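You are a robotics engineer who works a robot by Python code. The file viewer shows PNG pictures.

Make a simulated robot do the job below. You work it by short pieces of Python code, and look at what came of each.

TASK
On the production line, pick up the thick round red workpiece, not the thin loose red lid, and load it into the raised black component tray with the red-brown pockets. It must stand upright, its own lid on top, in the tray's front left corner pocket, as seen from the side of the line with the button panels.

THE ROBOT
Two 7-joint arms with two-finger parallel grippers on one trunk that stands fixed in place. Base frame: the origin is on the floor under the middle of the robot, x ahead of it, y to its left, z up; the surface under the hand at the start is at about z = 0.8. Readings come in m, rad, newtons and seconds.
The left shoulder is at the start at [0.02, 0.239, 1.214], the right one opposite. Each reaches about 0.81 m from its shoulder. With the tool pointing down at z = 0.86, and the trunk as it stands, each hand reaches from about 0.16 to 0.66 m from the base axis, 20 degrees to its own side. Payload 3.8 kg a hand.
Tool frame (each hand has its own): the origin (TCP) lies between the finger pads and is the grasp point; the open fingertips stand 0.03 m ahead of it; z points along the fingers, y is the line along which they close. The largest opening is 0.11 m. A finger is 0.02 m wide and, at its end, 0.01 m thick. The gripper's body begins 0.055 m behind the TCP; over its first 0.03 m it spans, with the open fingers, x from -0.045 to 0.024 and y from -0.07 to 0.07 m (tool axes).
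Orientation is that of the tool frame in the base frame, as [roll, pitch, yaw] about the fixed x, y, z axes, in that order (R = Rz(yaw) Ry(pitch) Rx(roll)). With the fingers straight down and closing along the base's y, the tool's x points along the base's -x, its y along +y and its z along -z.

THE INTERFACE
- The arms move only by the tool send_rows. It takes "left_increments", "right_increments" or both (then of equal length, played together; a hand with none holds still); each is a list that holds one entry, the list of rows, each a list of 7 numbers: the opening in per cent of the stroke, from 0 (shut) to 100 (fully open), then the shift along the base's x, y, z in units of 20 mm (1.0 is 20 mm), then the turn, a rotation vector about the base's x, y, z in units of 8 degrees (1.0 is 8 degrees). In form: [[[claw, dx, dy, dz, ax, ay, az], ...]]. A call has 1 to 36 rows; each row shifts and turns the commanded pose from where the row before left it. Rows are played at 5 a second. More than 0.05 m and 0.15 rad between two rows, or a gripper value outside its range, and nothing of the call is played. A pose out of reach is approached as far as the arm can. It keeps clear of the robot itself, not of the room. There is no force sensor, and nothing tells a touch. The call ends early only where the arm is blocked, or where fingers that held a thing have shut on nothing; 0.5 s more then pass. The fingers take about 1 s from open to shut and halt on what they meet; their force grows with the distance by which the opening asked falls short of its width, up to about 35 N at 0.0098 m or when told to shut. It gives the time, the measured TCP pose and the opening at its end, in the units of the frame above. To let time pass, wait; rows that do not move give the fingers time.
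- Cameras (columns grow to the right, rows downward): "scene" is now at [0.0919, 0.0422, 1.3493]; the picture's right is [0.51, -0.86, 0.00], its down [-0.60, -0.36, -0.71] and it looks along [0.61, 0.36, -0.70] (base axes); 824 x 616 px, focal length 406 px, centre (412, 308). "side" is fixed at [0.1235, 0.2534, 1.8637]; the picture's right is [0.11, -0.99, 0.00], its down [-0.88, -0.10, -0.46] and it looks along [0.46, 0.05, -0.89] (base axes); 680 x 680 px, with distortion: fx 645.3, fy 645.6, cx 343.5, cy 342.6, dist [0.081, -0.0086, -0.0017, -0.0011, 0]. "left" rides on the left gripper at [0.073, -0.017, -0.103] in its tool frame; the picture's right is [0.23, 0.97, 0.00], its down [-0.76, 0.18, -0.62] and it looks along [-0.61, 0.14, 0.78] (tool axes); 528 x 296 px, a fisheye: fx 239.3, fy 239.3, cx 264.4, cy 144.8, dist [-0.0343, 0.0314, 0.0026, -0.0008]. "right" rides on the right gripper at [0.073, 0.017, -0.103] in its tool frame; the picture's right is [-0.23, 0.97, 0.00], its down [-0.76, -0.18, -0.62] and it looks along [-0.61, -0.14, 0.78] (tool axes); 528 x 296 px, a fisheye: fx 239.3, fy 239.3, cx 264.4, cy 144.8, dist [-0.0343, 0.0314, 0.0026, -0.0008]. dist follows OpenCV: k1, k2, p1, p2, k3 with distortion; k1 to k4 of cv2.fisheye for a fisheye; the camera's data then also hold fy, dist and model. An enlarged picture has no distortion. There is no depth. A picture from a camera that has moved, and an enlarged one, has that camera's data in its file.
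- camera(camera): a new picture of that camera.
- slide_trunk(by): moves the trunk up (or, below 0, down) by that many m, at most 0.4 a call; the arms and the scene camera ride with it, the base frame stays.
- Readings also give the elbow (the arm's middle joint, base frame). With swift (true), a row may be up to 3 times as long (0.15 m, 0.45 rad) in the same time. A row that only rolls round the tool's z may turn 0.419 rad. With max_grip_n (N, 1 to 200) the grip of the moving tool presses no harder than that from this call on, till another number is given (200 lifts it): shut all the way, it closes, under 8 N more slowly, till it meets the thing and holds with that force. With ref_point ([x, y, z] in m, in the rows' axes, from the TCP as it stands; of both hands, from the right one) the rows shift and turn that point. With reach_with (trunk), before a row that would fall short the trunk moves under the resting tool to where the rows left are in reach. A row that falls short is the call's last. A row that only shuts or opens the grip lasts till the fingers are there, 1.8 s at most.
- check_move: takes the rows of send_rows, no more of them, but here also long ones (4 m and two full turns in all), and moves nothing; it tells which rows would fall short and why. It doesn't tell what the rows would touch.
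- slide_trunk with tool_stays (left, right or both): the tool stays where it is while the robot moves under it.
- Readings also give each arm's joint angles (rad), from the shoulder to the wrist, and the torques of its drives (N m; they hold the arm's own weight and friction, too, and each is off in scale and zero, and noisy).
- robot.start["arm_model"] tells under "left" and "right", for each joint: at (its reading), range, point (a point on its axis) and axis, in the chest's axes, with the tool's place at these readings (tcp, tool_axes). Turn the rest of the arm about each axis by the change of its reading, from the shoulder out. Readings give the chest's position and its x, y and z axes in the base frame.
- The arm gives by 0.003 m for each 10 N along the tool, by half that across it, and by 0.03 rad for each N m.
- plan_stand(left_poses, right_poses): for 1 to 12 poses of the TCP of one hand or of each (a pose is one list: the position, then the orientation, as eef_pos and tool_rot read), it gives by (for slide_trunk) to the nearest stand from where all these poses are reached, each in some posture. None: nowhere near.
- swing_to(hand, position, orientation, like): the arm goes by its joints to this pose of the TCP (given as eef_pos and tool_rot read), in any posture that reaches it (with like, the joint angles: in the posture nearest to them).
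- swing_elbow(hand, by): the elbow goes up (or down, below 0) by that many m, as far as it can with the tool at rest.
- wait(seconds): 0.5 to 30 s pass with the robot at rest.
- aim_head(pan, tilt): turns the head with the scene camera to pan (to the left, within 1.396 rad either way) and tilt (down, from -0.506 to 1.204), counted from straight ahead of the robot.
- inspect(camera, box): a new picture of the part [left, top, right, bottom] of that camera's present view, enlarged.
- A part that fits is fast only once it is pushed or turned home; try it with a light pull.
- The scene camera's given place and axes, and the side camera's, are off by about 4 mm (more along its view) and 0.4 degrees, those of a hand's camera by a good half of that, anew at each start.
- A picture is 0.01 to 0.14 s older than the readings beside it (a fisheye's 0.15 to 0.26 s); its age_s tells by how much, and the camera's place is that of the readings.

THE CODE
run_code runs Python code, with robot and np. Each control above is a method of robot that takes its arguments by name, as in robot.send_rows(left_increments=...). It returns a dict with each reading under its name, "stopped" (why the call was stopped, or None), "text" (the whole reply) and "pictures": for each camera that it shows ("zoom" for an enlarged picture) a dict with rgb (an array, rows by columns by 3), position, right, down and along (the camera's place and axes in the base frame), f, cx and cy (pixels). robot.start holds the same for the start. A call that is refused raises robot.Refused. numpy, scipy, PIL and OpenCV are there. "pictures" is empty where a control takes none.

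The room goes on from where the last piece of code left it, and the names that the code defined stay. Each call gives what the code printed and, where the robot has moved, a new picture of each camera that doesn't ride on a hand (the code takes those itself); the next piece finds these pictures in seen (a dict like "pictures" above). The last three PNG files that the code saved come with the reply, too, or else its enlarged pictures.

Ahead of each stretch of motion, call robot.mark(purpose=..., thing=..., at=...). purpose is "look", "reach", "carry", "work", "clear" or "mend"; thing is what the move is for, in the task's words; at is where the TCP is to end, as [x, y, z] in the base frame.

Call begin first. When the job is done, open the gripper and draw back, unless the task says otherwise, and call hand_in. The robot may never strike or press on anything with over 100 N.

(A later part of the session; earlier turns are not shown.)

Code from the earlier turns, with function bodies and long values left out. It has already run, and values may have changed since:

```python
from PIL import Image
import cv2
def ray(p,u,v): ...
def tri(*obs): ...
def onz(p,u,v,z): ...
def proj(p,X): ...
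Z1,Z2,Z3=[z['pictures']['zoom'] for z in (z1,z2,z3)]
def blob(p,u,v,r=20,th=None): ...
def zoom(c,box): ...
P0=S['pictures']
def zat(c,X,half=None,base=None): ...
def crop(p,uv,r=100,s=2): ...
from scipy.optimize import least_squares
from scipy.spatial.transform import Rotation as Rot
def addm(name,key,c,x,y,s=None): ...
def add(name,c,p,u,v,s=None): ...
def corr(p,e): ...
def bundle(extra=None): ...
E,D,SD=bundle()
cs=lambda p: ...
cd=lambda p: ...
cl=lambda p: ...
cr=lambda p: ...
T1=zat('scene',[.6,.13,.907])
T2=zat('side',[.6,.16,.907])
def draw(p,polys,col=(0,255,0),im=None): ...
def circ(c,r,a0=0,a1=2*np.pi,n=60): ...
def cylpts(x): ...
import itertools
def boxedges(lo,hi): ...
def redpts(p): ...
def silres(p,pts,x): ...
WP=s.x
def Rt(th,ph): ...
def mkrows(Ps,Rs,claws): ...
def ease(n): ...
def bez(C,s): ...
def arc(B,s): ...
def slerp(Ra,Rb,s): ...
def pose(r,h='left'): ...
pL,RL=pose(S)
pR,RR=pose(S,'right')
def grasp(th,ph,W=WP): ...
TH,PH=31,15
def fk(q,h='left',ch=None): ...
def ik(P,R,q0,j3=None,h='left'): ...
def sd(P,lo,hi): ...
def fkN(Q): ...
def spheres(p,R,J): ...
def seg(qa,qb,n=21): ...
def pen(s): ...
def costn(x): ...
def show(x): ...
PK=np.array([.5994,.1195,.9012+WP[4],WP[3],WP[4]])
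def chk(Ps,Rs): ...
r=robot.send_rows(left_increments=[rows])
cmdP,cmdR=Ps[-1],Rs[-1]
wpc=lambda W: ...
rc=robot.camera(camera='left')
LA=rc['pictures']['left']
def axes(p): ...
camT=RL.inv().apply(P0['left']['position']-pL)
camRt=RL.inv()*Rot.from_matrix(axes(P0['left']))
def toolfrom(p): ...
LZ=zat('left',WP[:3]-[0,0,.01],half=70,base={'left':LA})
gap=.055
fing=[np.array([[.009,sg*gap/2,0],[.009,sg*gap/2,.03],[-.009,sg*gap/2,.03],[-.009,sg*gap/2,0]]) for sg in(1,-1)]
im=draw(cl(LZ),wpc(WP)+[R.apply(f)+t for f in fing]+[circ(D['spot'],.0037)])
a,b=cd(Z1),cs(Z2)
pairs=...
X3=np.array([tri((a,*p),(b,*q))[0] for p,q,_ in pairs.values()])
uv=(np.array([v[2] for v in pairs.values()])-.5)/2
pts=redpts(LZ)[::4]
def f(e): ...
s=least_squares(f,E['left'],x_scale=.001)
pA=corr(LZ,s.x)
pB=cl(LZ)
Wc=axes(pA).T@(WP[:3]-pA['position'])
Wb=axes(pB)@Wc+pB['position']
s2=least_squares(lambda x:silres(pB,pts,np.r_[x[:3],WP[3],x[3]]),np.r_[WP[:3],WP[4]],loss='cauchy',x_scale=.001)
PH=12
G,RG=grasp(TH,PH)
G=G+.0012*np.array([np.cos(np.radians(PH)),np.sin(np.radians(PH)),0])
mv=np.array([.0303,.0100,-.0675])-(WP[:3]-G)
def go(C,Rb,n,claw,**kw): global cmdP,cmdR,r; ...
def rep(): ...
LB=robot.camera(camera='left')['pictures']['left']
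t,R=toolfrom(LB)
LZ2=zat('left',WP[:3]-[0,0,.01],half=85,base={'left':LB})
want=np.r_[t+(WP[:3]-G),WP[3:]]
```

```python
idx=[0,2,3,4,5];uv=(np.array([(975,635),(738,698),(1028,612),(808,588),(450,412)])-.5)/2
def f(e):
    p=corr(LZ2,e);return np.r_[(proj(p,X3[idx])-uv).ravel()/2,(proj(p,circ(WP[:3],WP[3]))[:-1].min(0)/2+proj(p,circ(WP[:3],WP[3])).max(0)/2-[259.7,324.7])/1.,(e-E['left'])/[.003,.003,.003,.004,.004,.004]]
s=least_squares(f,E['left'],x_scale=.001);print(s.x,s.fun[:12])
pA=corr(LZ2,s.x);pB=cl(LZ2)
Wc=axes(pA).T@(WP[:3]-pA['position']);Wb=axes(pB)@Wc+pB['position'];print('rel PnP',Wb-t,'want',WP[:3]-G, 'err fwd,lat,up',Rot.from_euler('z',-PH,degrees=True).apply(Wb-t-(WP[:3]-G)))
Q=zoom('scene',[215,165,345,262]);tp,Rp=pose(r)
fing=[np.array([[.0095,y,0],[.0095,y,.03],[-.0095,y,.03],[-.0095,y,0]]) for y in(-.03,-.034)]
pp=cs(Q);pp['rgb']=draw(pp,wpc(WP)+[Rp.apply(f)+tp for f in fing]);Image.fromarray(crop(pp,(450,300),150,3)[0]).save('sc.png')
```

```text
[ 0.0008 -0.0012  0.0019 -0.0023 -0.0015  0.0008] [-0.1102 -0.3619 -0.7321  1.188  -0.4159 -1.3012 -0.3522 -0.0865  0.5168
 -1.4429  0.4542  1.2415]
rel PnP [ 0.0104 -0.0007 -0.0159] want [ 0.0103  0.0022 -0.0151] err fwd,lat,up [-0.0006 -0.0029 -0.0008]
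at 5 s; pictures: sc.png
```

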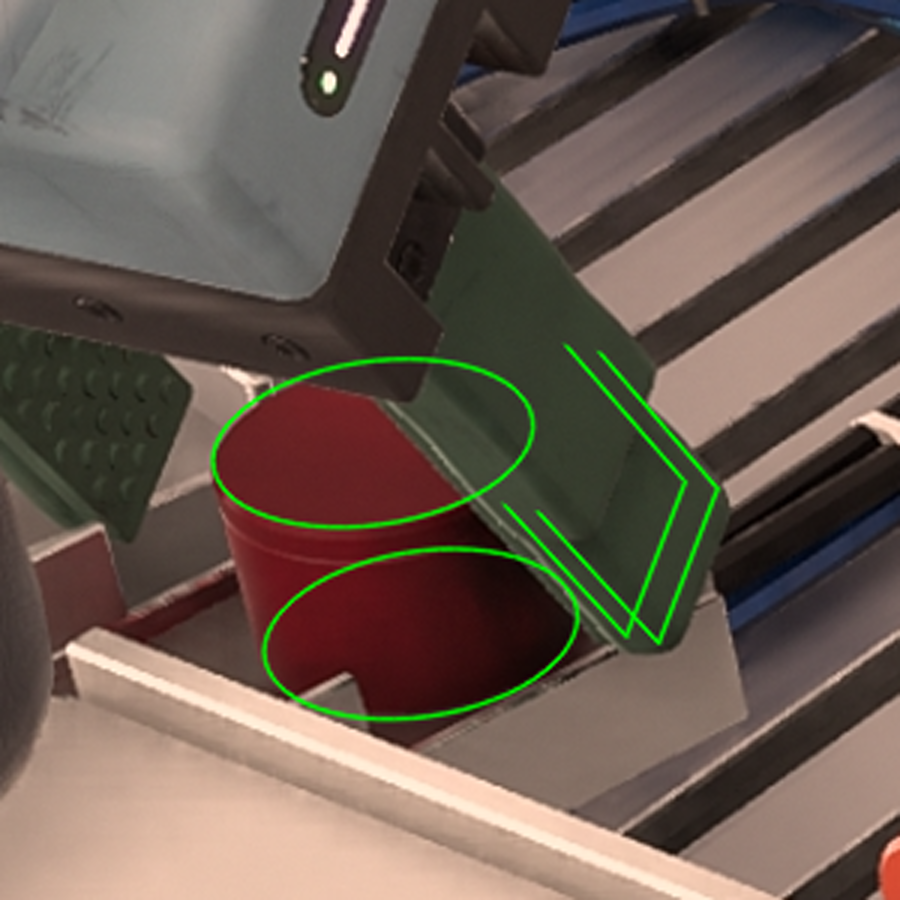

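```python
d=Rot.from_euler('z',PH,degrees=True).apply([-.0005,-.0026,-.0005])
robot.mark(purpose='reach',thing='thick round red workpiece',at=(cmdP+d).tolist())
r=robot.send_rows(left_increments=[[[42,*(d/.02).tolist(),0,0,0],[0,0,0,0,0,0,0]]],max_grip_n=22);cmdP=cmdP+d;rep()
LC=robot.camera(camera='left')['pictures']['left'];t,R=toolfrom(LC);print(t)
LZ3=zat('left',WP[:3]-[0,0,.01],half=55,base={'left':LC})
Image.fromarray(LZ3['rgb']).resize((1056,1056),Image.LANCZOS).save('lz.png')
Q=zoom('scene',[215,165,345,262]);pp=cs(Q);pp['rgb']=draw(pp,wpc(WP));Image.fromarray(crop(pp,(450,300),150,3)[0]).save('sc.png')
rG=r
```

```text
stopped None cmd [0.5745 0.6404 0.9098] {'t': 6.5, 'left_eef_pos': [0.5739, 0.6413, 0.9099], 'left_tool_rot': [3.137, 0.541, -2.93], 'left_finger_gap': 0.0342, 'left_joint angles': [1.356, 0.408, 1.817, 0.565, 1.997, 0.967, 2.164], 'left_joint torques': [12.99, 2.05, -2.74, -0.51, 0.21, -0.08, -0.15], 'left_elbow': [0.2944, 0.3941, 1.1413], 'chest position': [-0.001, -0.0005, 1.2138]}
[0.5754 0.6418 0.9119]
at 7 s; pictures: scene, side, lz.png, sc.png
```

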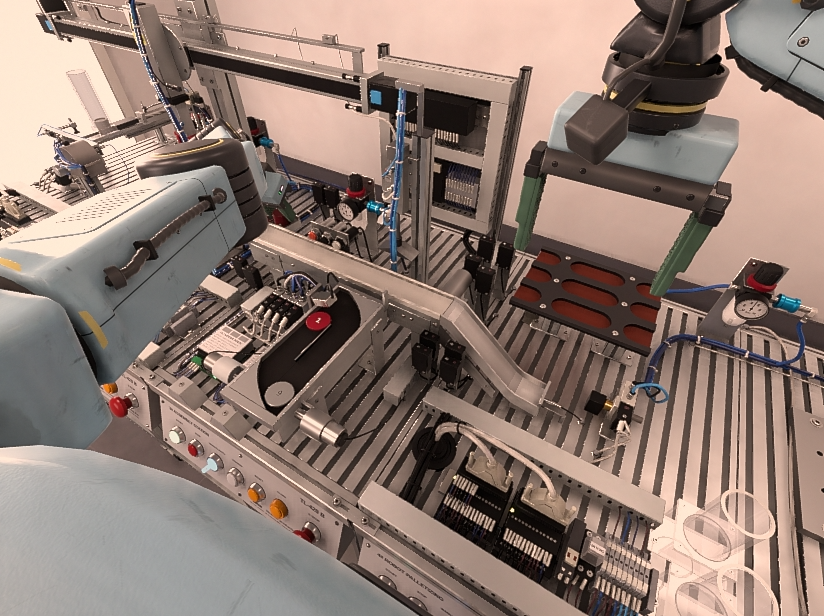

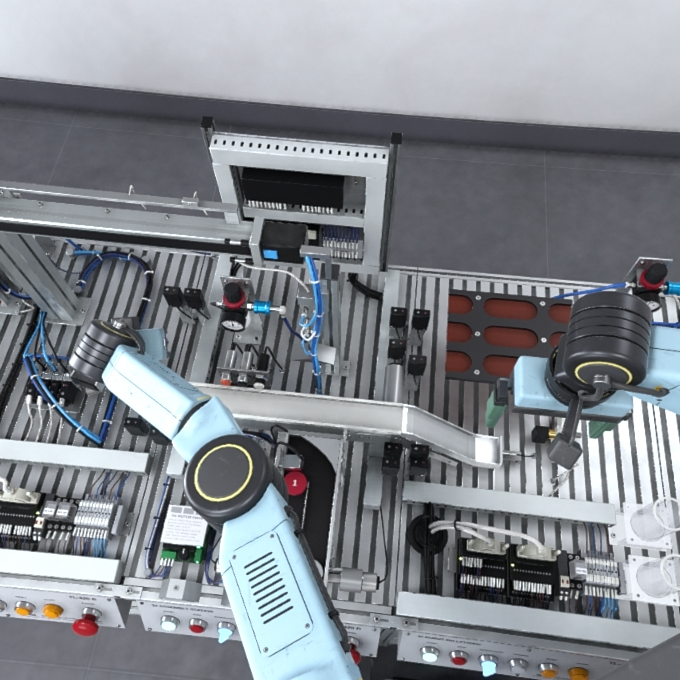

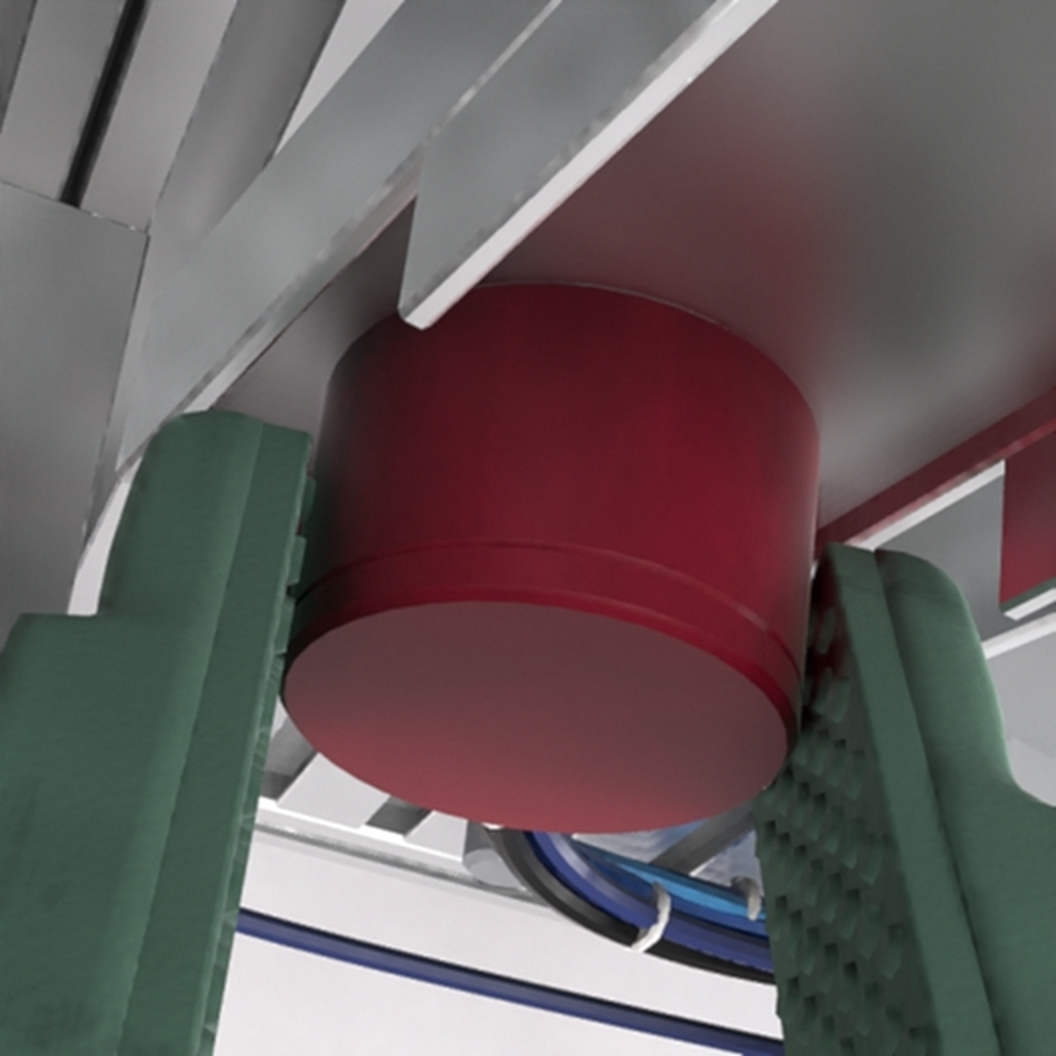

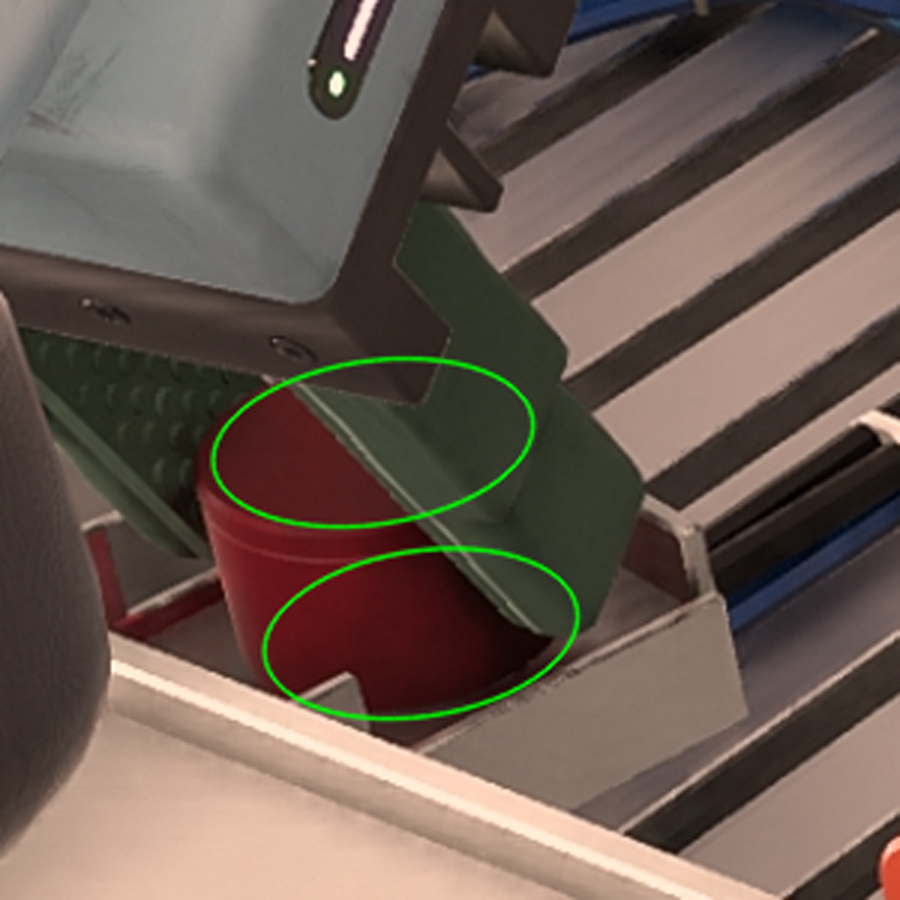

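```python
from scipy.interpolate import CubicSpline, PchipInterpolator
cab=arc(np.array([(.598,.355,1.18),(.575,.344,1.149),(.5596,.338,1.088),(.553,.345,1.02),(.555,.349,.971),(.5455,.345,.928)]),np.linspace(0,1,40))
cab=np.vstack([cab,cab[15:32]+[0,.02,0]])
BX=[([.15,-1,0],[.85,2,.87]),([.20,.27,0],[.47,.42,.97]),([.44,.15,0],[.505,.60,.937]),([.50,.41,0],[.58,.505,.962]),([.605,.32,1.12],[.8,2,1.26]),([.598,.315,0],[.8,.385,1.19]),([.6,.4,0],[.7,.53,1.0]),([.56,.175,0],[.69,.235,.945])]
body=np.array(list(itertools.product(np.linspace(-.045,.024,5),np.linspace(-.066,.066,9),np.linspace(-.055,-.105,3))))
GP_=np.vstack([body,[[0,0,-.19],[0,0,-.135],[.082,-.018,-.113],[.004,0,.028]]]);GR_=np.r_[np.zeros(len(body)),.075,.05,.022,.022]
def clear(p,R):
    X=R.apply(GP_)+p
    return (np.linalg.norm(X[:,None]-cab[None],axis=2).min(1)-.008-GR_).min(),min((sd(X,*b)-GR_).min() for b in BX[1:])
def path(W,n):
    W=np.array(W,float);u=np.r_[0,np.cumsum(np.linalg.norm(np.diff(W[:,:3],axis=0),axis=1))];s=ease(n)*u[-1]
    P=CubicSpline(u,W[:,:3],bc_type='natural')(s);ph=PchipInterpolator(u,W[:,3])(s);return P,[Rt(TH,a) for a in ph]
WA=[[*cmdP,PH],[.572,.6395,.945,PH],[.555,.625,.995,10],[.51,.565,1.025,2],[.48,.48,1.03,-8]]
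PA,RA=path(WA,11);print(np.array([clear(p,R) for p,R in zip(PA,RA)]).T.round(3))
for up in(.18,.20,.22):
 for ph in(-45,-55):
    GP,RP=grasp(TH,ph,PK)
    WB=[WA[-1],[.468,.39,1.03,-18],[.475,.29,1.025,-30],[.51,.2,1.015,ph*.8],[.56,.145,.997,ph],[*(GP+[-.003,.002,.028]),ph]]
    PB,RB=path(WB,16)
    if up==.2: print(np.array([clear(p,R) for p,R in zip(PB,RB)]).T.round(3),clear(GP,RP))
    Ps=np.vstack([PA,PB-[0,0,up],[GP-[0,0,up+.004]],[GP-[.005,.005,up]]]);Rs=RA+RB+[RP]*2;n=len(Ps)-1
    Pr=np.array([pR,[.40,-.12,1.147]]+[[.38,-.2,1.147]]*(n-1))
    print(up,ph,n,robot.check_move(left_increments=[mkrows(Ps,Rs,[0]*n)],right_increments=[mkrows(Pr,[RR]*(n+1),[100]*n)])['text'])
```

```text
[[0.187 0.188 0.189 0.189 0.185 0.175 0.154 0.128 0.108 0.096 0.09  0.089]
 [0.005 0.011 0.026 0.05  0.052 0.046 0.042 0.039 0.023 0.02  0.021 0.021]]
0.18 -45 30 left hand would fall short: row 22, 23, 24, 25 (row 22: joint 2, 3 at its end (1 is at the shoulder); short by 0.017 m and 0.017 rad; another posture of the arm reaches the last pose; with reach_with the robot looks for a place from which the rows are in reach)
0.18 -55 30 left hand would fall short: row 23 (row 23: joint 2, 3 at its end (1 is at the shoulder); short by 0.013 m and 0.035 rad; another posture of the arm reaches the last pose; with reach_with the robot looks for a place from which the rows are in reach)
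[[0.089 0.088 0.085 0.073 0.059 0.048 0.046 0.044 0.033 0.047 0.065 0.071
  0.073 0.07  0.068 0.067 0.067]
 [0.021 0.021 0.022 0.022 0.014 0.013 0.012 0.011 0.011 0.03  0.032 0.025
  0.022 0.025 0.027 0.03  0.031]] (np.float64(0.06383894939430564), np.float64(0.030333649436028787))
0.2 -45 30 left hand would fall short: row 22, 23, 24 (row 22: joint 2, 3 at its end (1 is at the shoulder); short by 0.007 m and 0.0 rad; another posture of the arm reaches the last pose; with reach_with the robot looks for a place from which the rows are in reach)
[[0.089 0.088 0.085 0.073 0.059 0.048 0.046 0.045 0.032 0.046 0.059 0.062
  0.057 0.054 0.052 0.052 0.051]
 [0.021 0.021 0.022 0.022 0.014 0.013 0.012 0.011 0.011 0.03  0.031 0.026
  0.023 0.026 0.028 0.03  0.031]] (np.float64(0.04871420057476418), np.float64(0.030333649436028787))
0.2 -55 30 every row is in reach
0.22 -45 30 left hand would fall short: row 23 (row 23: joint 2, 3 at its end (1 is at the shoulder); short by 0.026 m and 0.052 rad; another posture of the arm reaches the last pose; with reach_with the robot looks for a place from which the rows are in reach)
0.22 -55 30 every row is in reach
at 7 s; pictures: scene, side
```

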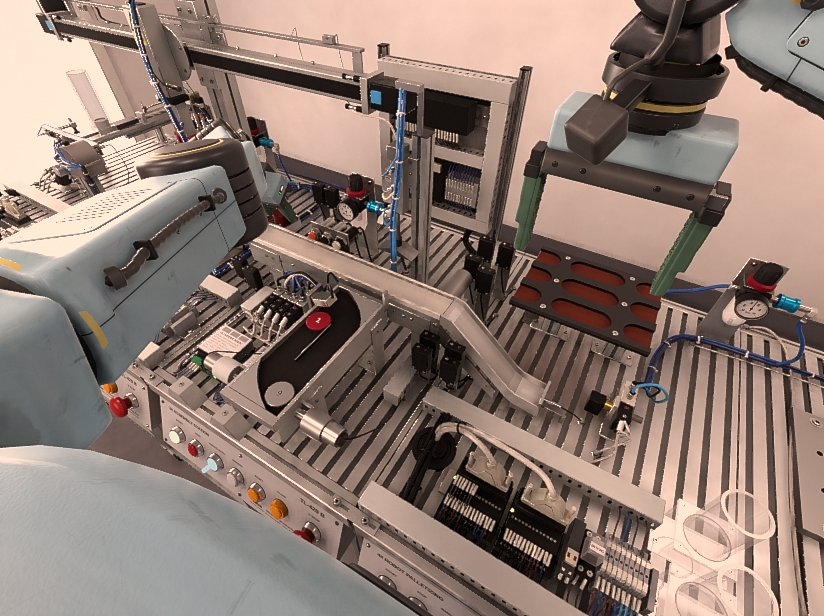

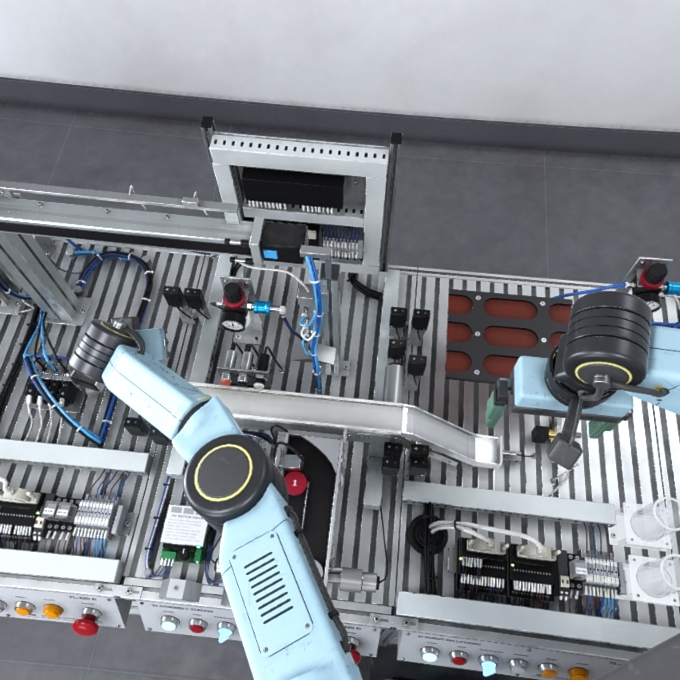

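```python
print('dispenser block',tri((cd(P0['side']),287,460),(cs(P0['scene']),322,292)))
n=len(PA)-1;rl=mkrows(PA,RA,[0]*n)
Pr=bez([pR,[.42,-.20,1.147]],ease(n));rr=mkrows(Pr,[RR]*(n+1),[100]*n)
c=robot.check_move(left_increments=[rl],right_increments=[rr]);assert 'every row' in c['text'],c['text']
GP,RP=grasp(TH,-55,PK)
robot.mark(purpose='carry',thing='thick round red workpiece',at=GP.tolist())
r=robot.send_rows(left_increments=[rl],right_increments=[rr]);cmdP,cmdR=PA[-1],RA[-1];rep()
LD=robot.camera(camera='left')['pictures']['left'];t,R=toolfrom(LD)
LZ4=zat('left',t+R.apply([.004,0,.028]),half=55,base={'left':LD})
Image.fromarray(LZ4['rgb']).resize((1056,1056),Image.LANCZOS).save('lz.png')
Image.fromarray(LD['rgb']).resize((1056,592),Image.LANCZOS).save('la.png')
```

```text
dispenser block (array([0.3921, 0.3674, 0.9542]), [0.0018, 0.0018])
stopped None cmd [0.48 0.48 1.03] {'t': 9.2, 'left_eef_pos': [0.4767, 0.4809, 1.0302], 'left_tool_rot': [-3.142, 0.539, 3.008], 'left_finger_gap': 0.0343, 'left_joint angles': [1.676, -0.204, 1.751, 1.756, 2.037, 1.471, 1.396], 'left_joint torques': [12.5, -0.28, -6.53, -0.39, 0.33, 0.19, -0.09], 'left_elbow': [0.339, 0.1995, 1.2429], 'chest position': [-0.001, -0.0005, 1.2141]}
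at 9 s; pictures: scene, side, lz.png, la.png
```

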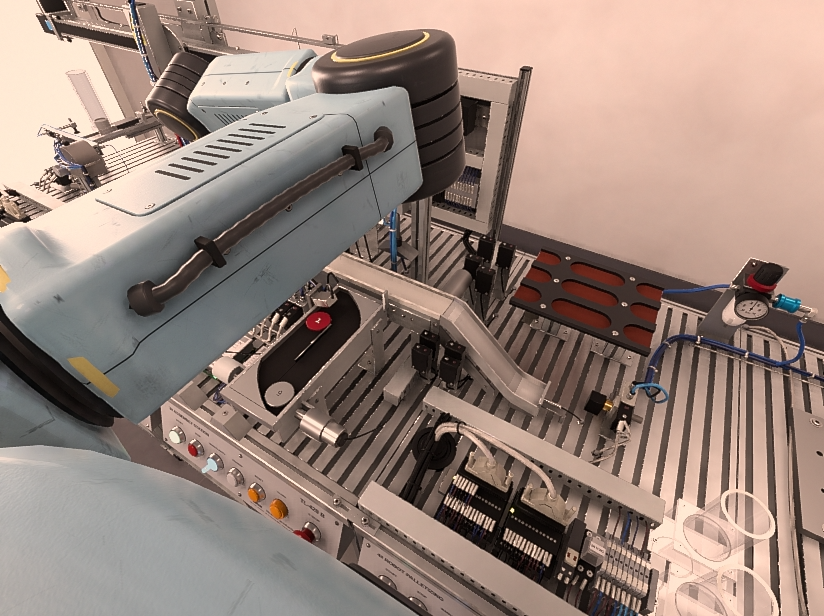

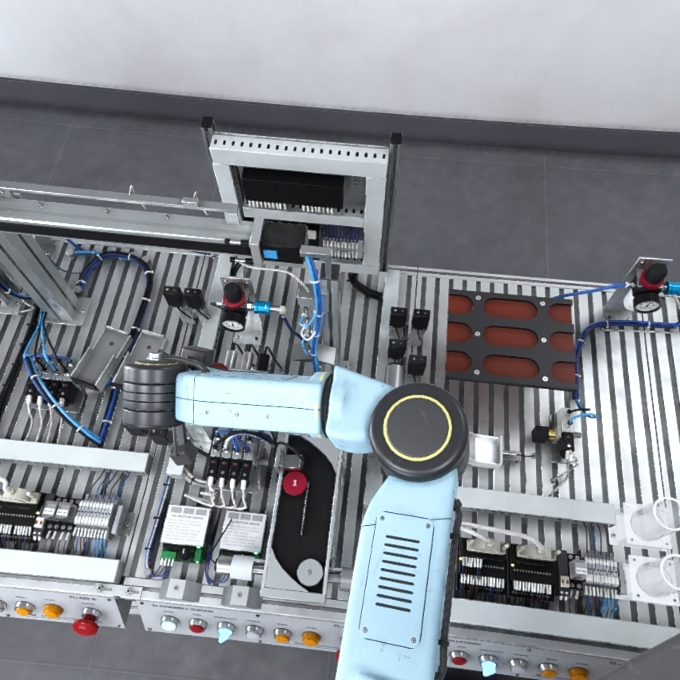

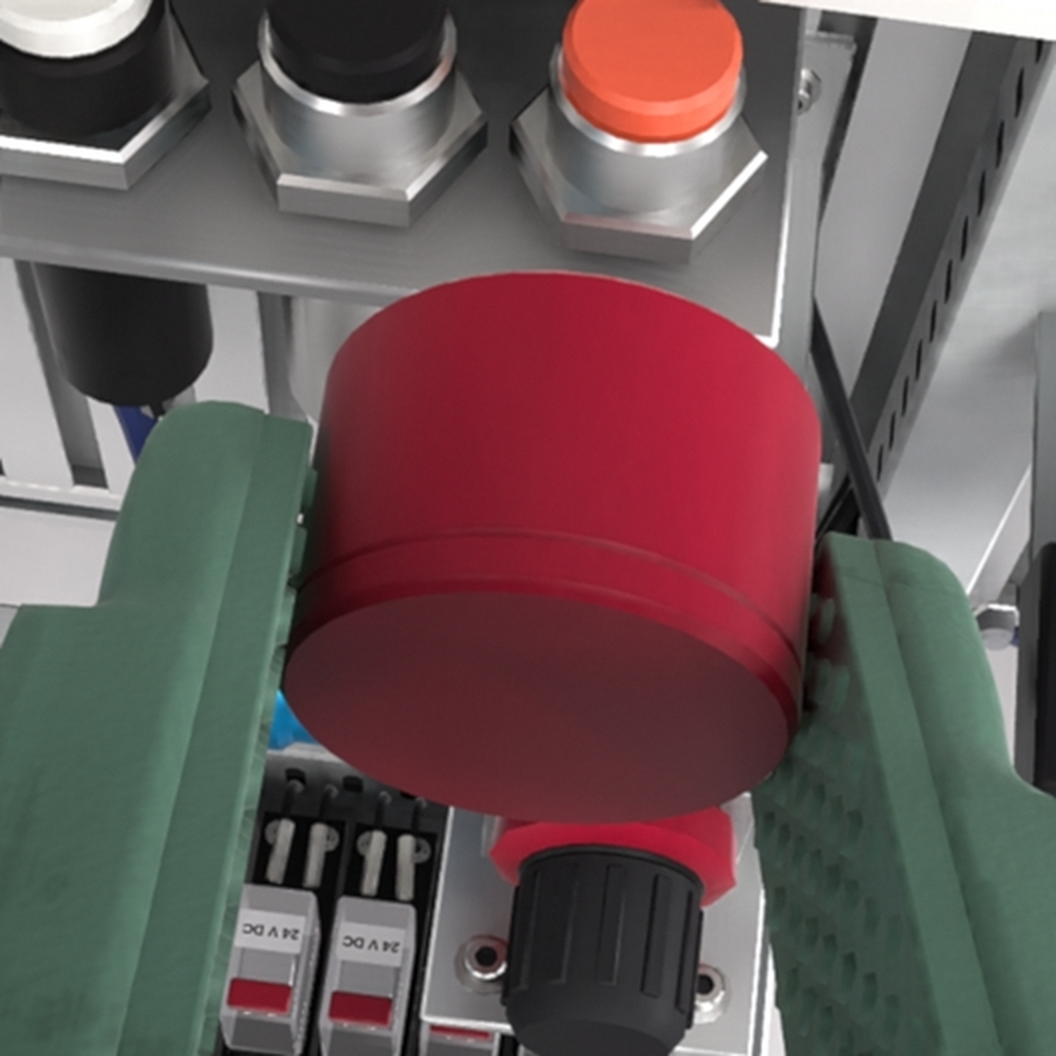

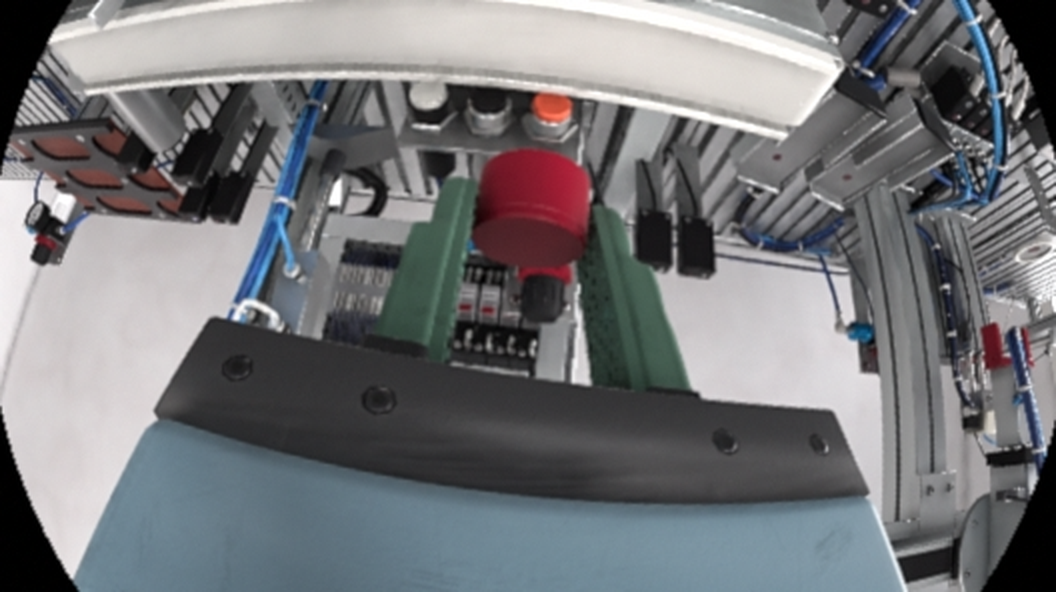

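```python
robot.mark(purpose='carry',thing='thick round red workpiece',at=GP.tolist())
r=robot.slide_trunk(by=.205,tool_stays='both');print(r['text'])
ph=-55
WB=[WA[-1],[.468,.39,1.03,-18],[.475,.29,1.025,-30],[.51,.2,1.015,ph*.8],[.56,.145,.997,ph],[*(GP+[-.002,.001,.026]),ph]]
PB,RB=path(WB,17)
Ps=np.vstack([PB,[GP-[0,0,.004]],[GP-[.005,.005,0]],[GP+[.005,.005,0]]]);Rs=RB+[RP]*3
print(robot.check_move(left_increments=[mkrows(Ps,Rs,[0]*(len(Ps)-1))])['text'])
```

```text
t: 12.7
left_eef_pos: [0.4775, 0.481, 1.0285]
left_tool_rot: [-3.142, 0.539, 3.009]
left_finger_gap: 0.0343
left_joint angles: [1.325, -0.105, 1.99, 1.489, 2.382, 1.215, 1.283]
left_joint torques: [12.66, 0.94, -5.75, 1.48, 0.28, 0.28, -0.16]
left_elbow: [0.3291, 0.2333, 1.3289]
right_eef_pos: [0.4194, -0.2007, 1.1464]
right_tool_rot: [3.141, -0.002, -3.141]
right_finger_gap: 0.1099
right_joint angles: [1.428, 0.806, -1.642, 1.899, -1.721, 1.438, -2.035]
right_joint torques: [13.7, 1.46, 8.2, 1.66, 0.1, 0.12, 0.11]
right_elbow: [0.2629, -0.4501, 1.3772]
trunk travel left (down, up): [-0.515, 0.055]
chest position: [0.0003, -0.0003, 1.4182]
chest axes: [[1.0, 0.0, 0.0], [0.0, 1.0, 0.0], [0.0, 0.0, 1.0]]
head pan, tilt: [0.538, 0.78]
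every row is in reach
at 13 s; pictures: scene, side
```

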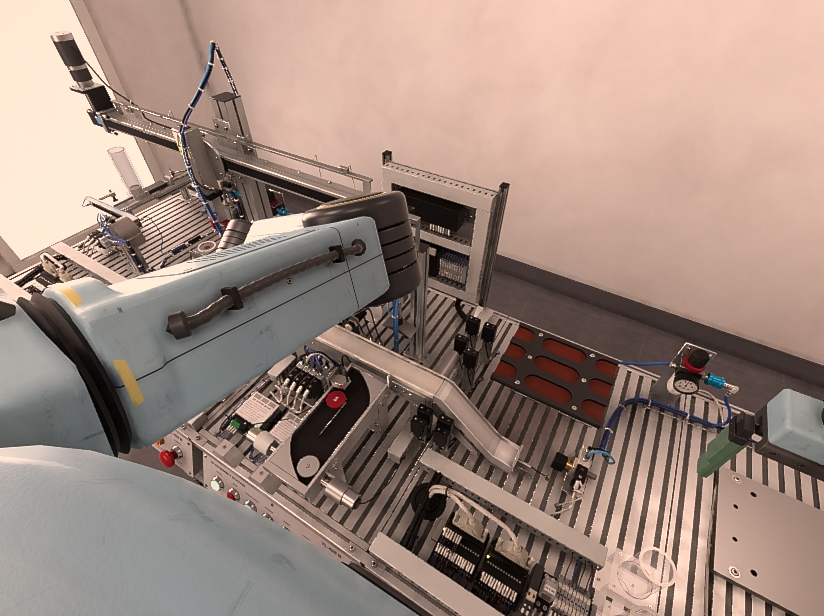

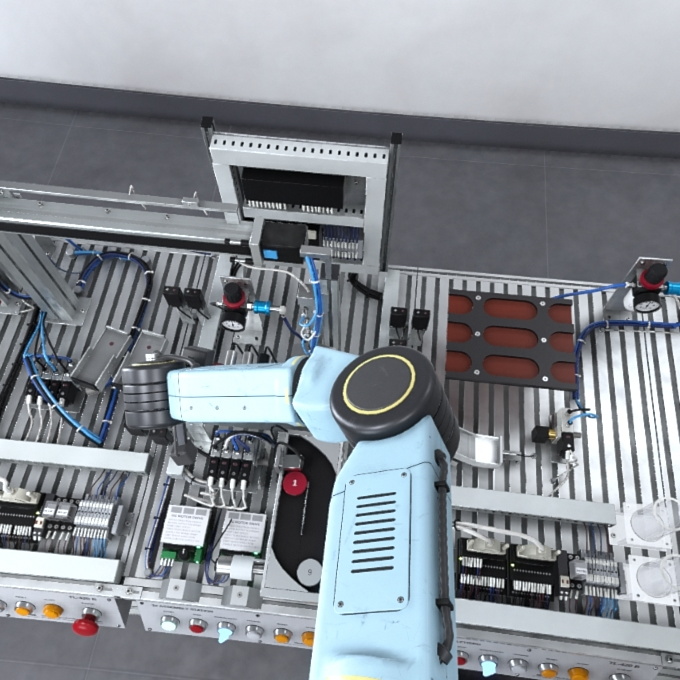

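```python
B1={c:robot.camera(camera=c)['pictures'][c] for c in('right','scene')}
RE=zat('right',[.62,.09,.907],half=36,base=B1);RE2=zat('right',[.65,.04,.907],half=60,base=B1);SE=zat('scene',[.64,.05,.907],half=75,base=B1)
robot.mark(purpose='carry',thing='thick round red workpiece',at=GP.tolist())
r=robot.send_rows(left_increments=[mkrows(PB,RB,[0]*(len(PB)-1))]);cmdP,cmdR=PB[-1],RB[-1];rep()
LE=robot.camera(camera='left')['pictures']['left'];t,R=toolfrom(LE);print(t,R.as_euler('xyz'),cmdR.as_euler('xyz'))
LZ5=zat('left',[.607,.115,.915],half=90,base={'left':LE})
RH=zat('right',[.62,.09,.907],half=36,base=B1)
Image.fromarray(LZ5['rgb']).resize((1056,1056),Image.LANCZOS).save('lz.png')
Image.fromarray(np.hstack([RE['rgb'],RH['rgb']])).resize((1584,792),Image.LANCZOS).save('rz.png')
```

```text
stopped None cmd [0.5907 0.1301 0.9666] {'t': 16.5, 'left_eef_pos': [0.5857, 0.1331, 0.9657], 'left_tool_rot': [3.14, 0.537, 2.188], 'left_finger_gap': 0.0343, 'left_joint angles': [1.36, -0.337, 2.405, 0.869, 1.817, 0.806, 1.236], 'left_joint torques': [14.31, -0.25, -1.81, -3.65, 0.26, 0.32, -0.16], 'left_elbow': [0.3192, 0.1514, 1.3328], 'chest position': [0.0003, -0.0005, 1.4179]}
[0.5872 0.1307 0.9655] [-3.1415  0.5399  2.1873] [3.1416 0.5411 2.1817]
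at 16 s; pictures: scene, side, lz.png, rz.png
```

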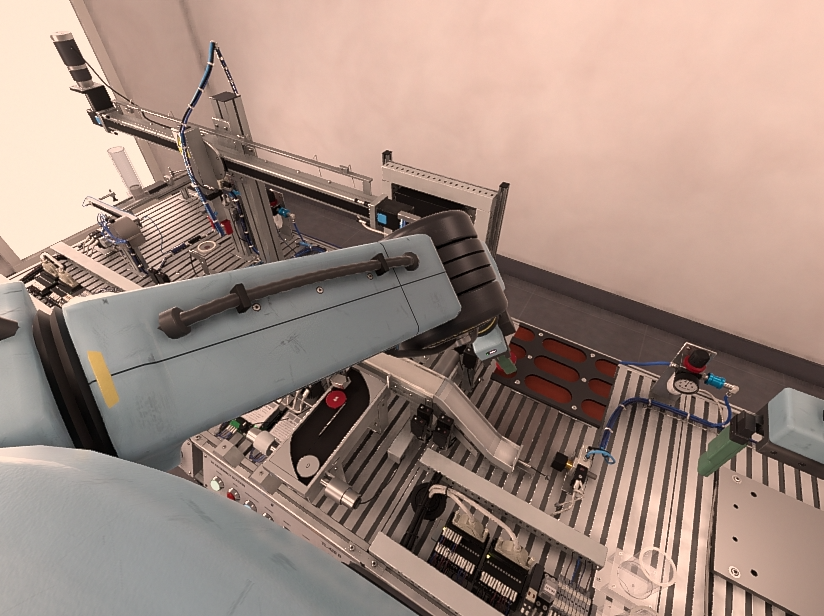

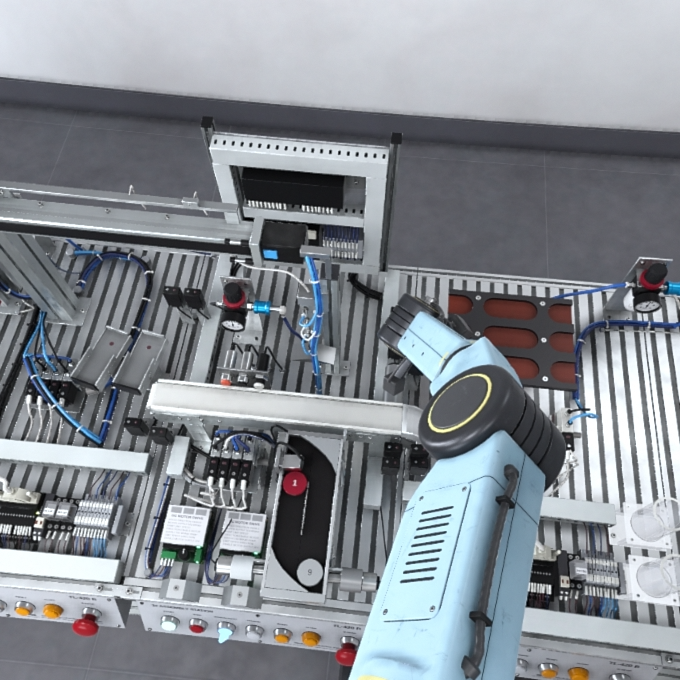

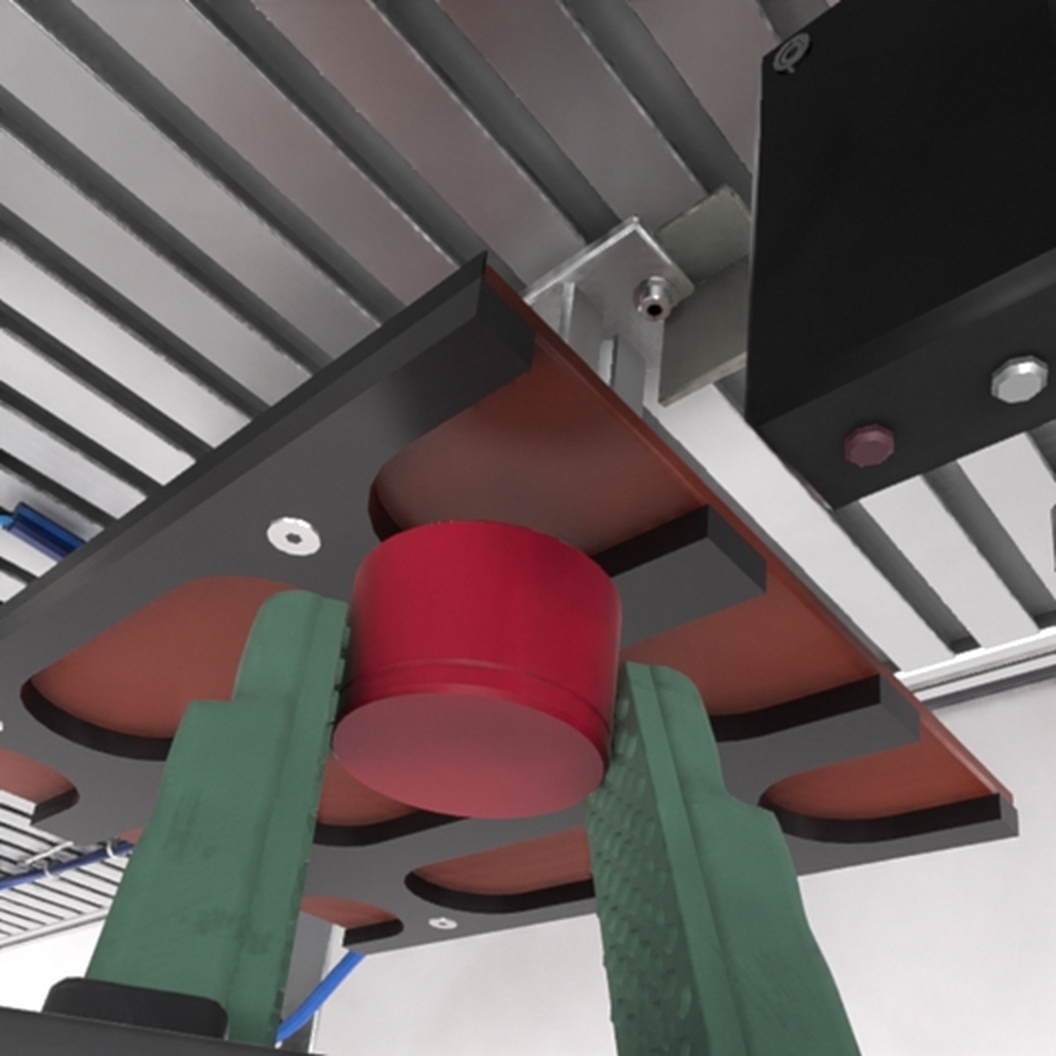

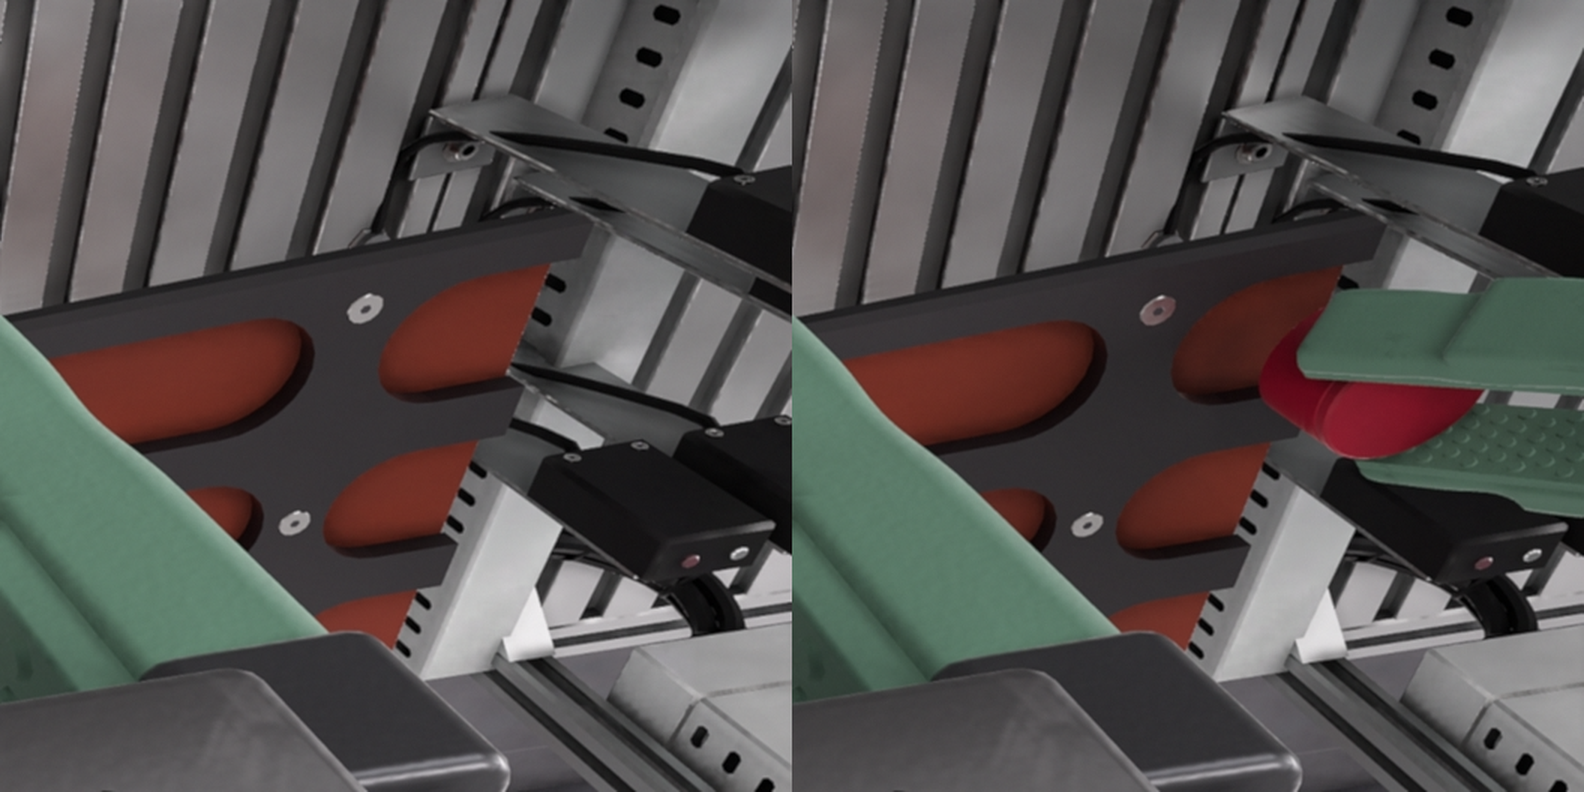

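```python
B2={c:robot.camera(camera=c)['pictures'][c] for c in('right','scene')}
SH=zat('scene',[.64,.05,.907],half=68,base=B2)
def tp_(m,k):
    p,w,yl,zt,zf,xc=m
    if k in D: return D[k]
    i,sg,lv=k;return np.array([xc+(i-2)*p+sg*w,yl,zt if lv=='t' else zf])
h=lambda u,v:((u-.5)/2,(v-.5)/2);g=lambda u,v:((u-792-.25)/1.5,(v-.25)/1.5)
def scr_(p,keys,r):
    return {k:blob(p,*proj(p,D[k])[0],r=r)[1:] for k in keys}
VW={'T1':(cs(T1),{(1,-1,'t'):(331,330),(1,1,'t'):(379,248),(1,1,'f'):(376,263),(2,-1,'t'):(398,213),(2,1,'t'):(445,138),(2,1,'f'):(441,153),(3,-1,'t'):(461,110),(3,1,'t'):(503,42),(3,1,'f'):(500,57),**scr_(cs(T1),['FL','ML','BL'],25)}),
'T2':(cd(T2),{(1,-1,'t'):(423,405),(1,1,'t'):(428,279),(1,1,'f'):(427,289),(2,-1,'t'):(429,225),(2,1,'t'):(435,103),**scr_(cd(T2),['FL','ML'],24)}),
'L':(cl(LZ5),{(1,-1,'t'):h(531,366),(1,-1,'f'):h(535,332),(1,1,'f'):h(707,505),(1,1,'t'):h(706,538),(2,-1,'t'):h(766,588),(2,-1,'f'):h(767,560),(2,1,'t'):h(881,702),(2,1,'f'):h(880,676),(3,-1,'t'):h(919,738),(3,1,'t'):h(1000,818),(3,1,'f'):h(999,795),'FL':blob(LZ5,*h(293,536),r=20)[1:],'BR':h(442,923)}),
'R':(cr(RH),{'FL':blob(RH,*g(1157,310),r=20)[1:],'ML':blob(RH,*g(1087,525),r=18)[1:],(1,-1,'t'):g(1372,257),(2,-1,'t'):g(1298,436),(2,1,'t'):g(1262,537),(3,-1,'t'):g(1232,587)}),
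'S':(cs(SH),scr_(cs(SH),['FL','ML','BL','FR','MR','BR'],22))}
KV=list(VW)
def f(x):
    r_=[]
    for i,k in enumerate(KV):
        p,o=VW[k];e=x[6+6*i:12+6*i];pc=corr(p,e)
        r_+=list((proj(pc,np.array([tp_(x[:6],n) for n in o]))-np.array(list(o.values()))).ravel())+list(e/.003)
    return np.array(r_)
s=least_squares(f,np.r_[.0543,.019,.1407,.9067,.9013,.6537,np.zeros(30)],x_scale=.001,loss='soft_l1');TM=s.x[:6];print(TM,s.cost,np.abs(s.fun).max());EC=dict(zip(KV,s.x[6:].reshape(-1,6)));print(EC)
PC={k:corr(VW[k][0],EC[k]) for k in KV}
def crim(p,b=1.0):
    im=cv2.GaussianBlur(p['rgb'],(3,3),0).astype(float);m=((im[...,0]>1.5*im[...,1])&(im[...,0]>35)&(im[...,2]>b*im[...,1])).astype(np.uint8)
    m=cv2.morphologyEx(m,cv2.MORPH_OPEN,cv2.getStructuringElement(cv2.MORPH_ELLIPSE,(7,7)))
    c,_=cv2.findContours(m,cv2.RETR_EXTERNAL,cv2.CHAIN_APPROX_NONE);c=max(c,key=cv2.contourArea)[:,0]
    gm=cv2.dilate((im[...,1]>1.12*im[...,0]+2).astype(np.uint8),np.ones((9,9)))
    return c[gm[c[:,1],c[:,0]]==0].astype(float)
V=[(PC['L'],crim(LZ5)[::2]),(PC['R'],crim(RH))]
for x0 in([.596,.123,.951,.0172,.0242,0,0],[.596,.123,.951,.0172,.0242]):
    s=least_squares(lambda x:np.concatenate([silres(p,q,x) for p,q in V]),x0,loss='cauchy',x_scale=.001);print(s.x,s.cost,len(s.fun))
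WH=s.x
px=TM[5]-TM[0]
def pocket(z,yc=.1182): return np.vstack([[px-TM[1],TM[2],z],circ([px,yc,z],TM[1],np.pi,2*np.pi),[px+TM[1],TM[2],z]])
def panel(p,W,r_):
    pp=dict(p);pp['rgb']=draw(p,[pocket(TM[3])],(0,255,255),draw(p,wpc(W)));return cv2.resize(crop(pp,proj(p,np.array([px,.12,(W[2]+.9)/2]))[0],r_,3)[0],(600,600),interpolation=cv2.INTER_AREA)
Image.fromarray(np.hstack([panel(PC['L'],WH,160),panel(PC['R'],WH,130),panel(PC['S'],WH,120)])).save('fit.png')
```

```text
[0.0546 0.0191 0.1406 0.907  0.9016 0.6538] 36.670029399789534 7.385235448087826
{'T1': array([-0.0014, -0.0003, -0.0019,  0.0004,  0.0007,  0.0026]), 'T2': array([ 0.0004, -0.0001,  0.0026,  0.0002,  0.0002,  0.0015]), 'L': array([ 0.0015, -0.0014,  0.0014,  0.0016, -0.0006, -0.0011]), 'R': array([ 0.0007, -0.0007,  0.0006,  0.0003,  0.0006, -0.0018]), 'S': array([ 0.0006, -0.0002,  0.0001,  0.0004, -0.    , -0.0002])}
[ 0.5943  0.1238  0.9491  0.0176  0.0233 -0.0292  0.0001] 85.34078968487377 321
[0.5942 0.1235 0.9492 0.0176 0.0235] 98.90914933128303 321
at 16 s; pictures: fit.png
```

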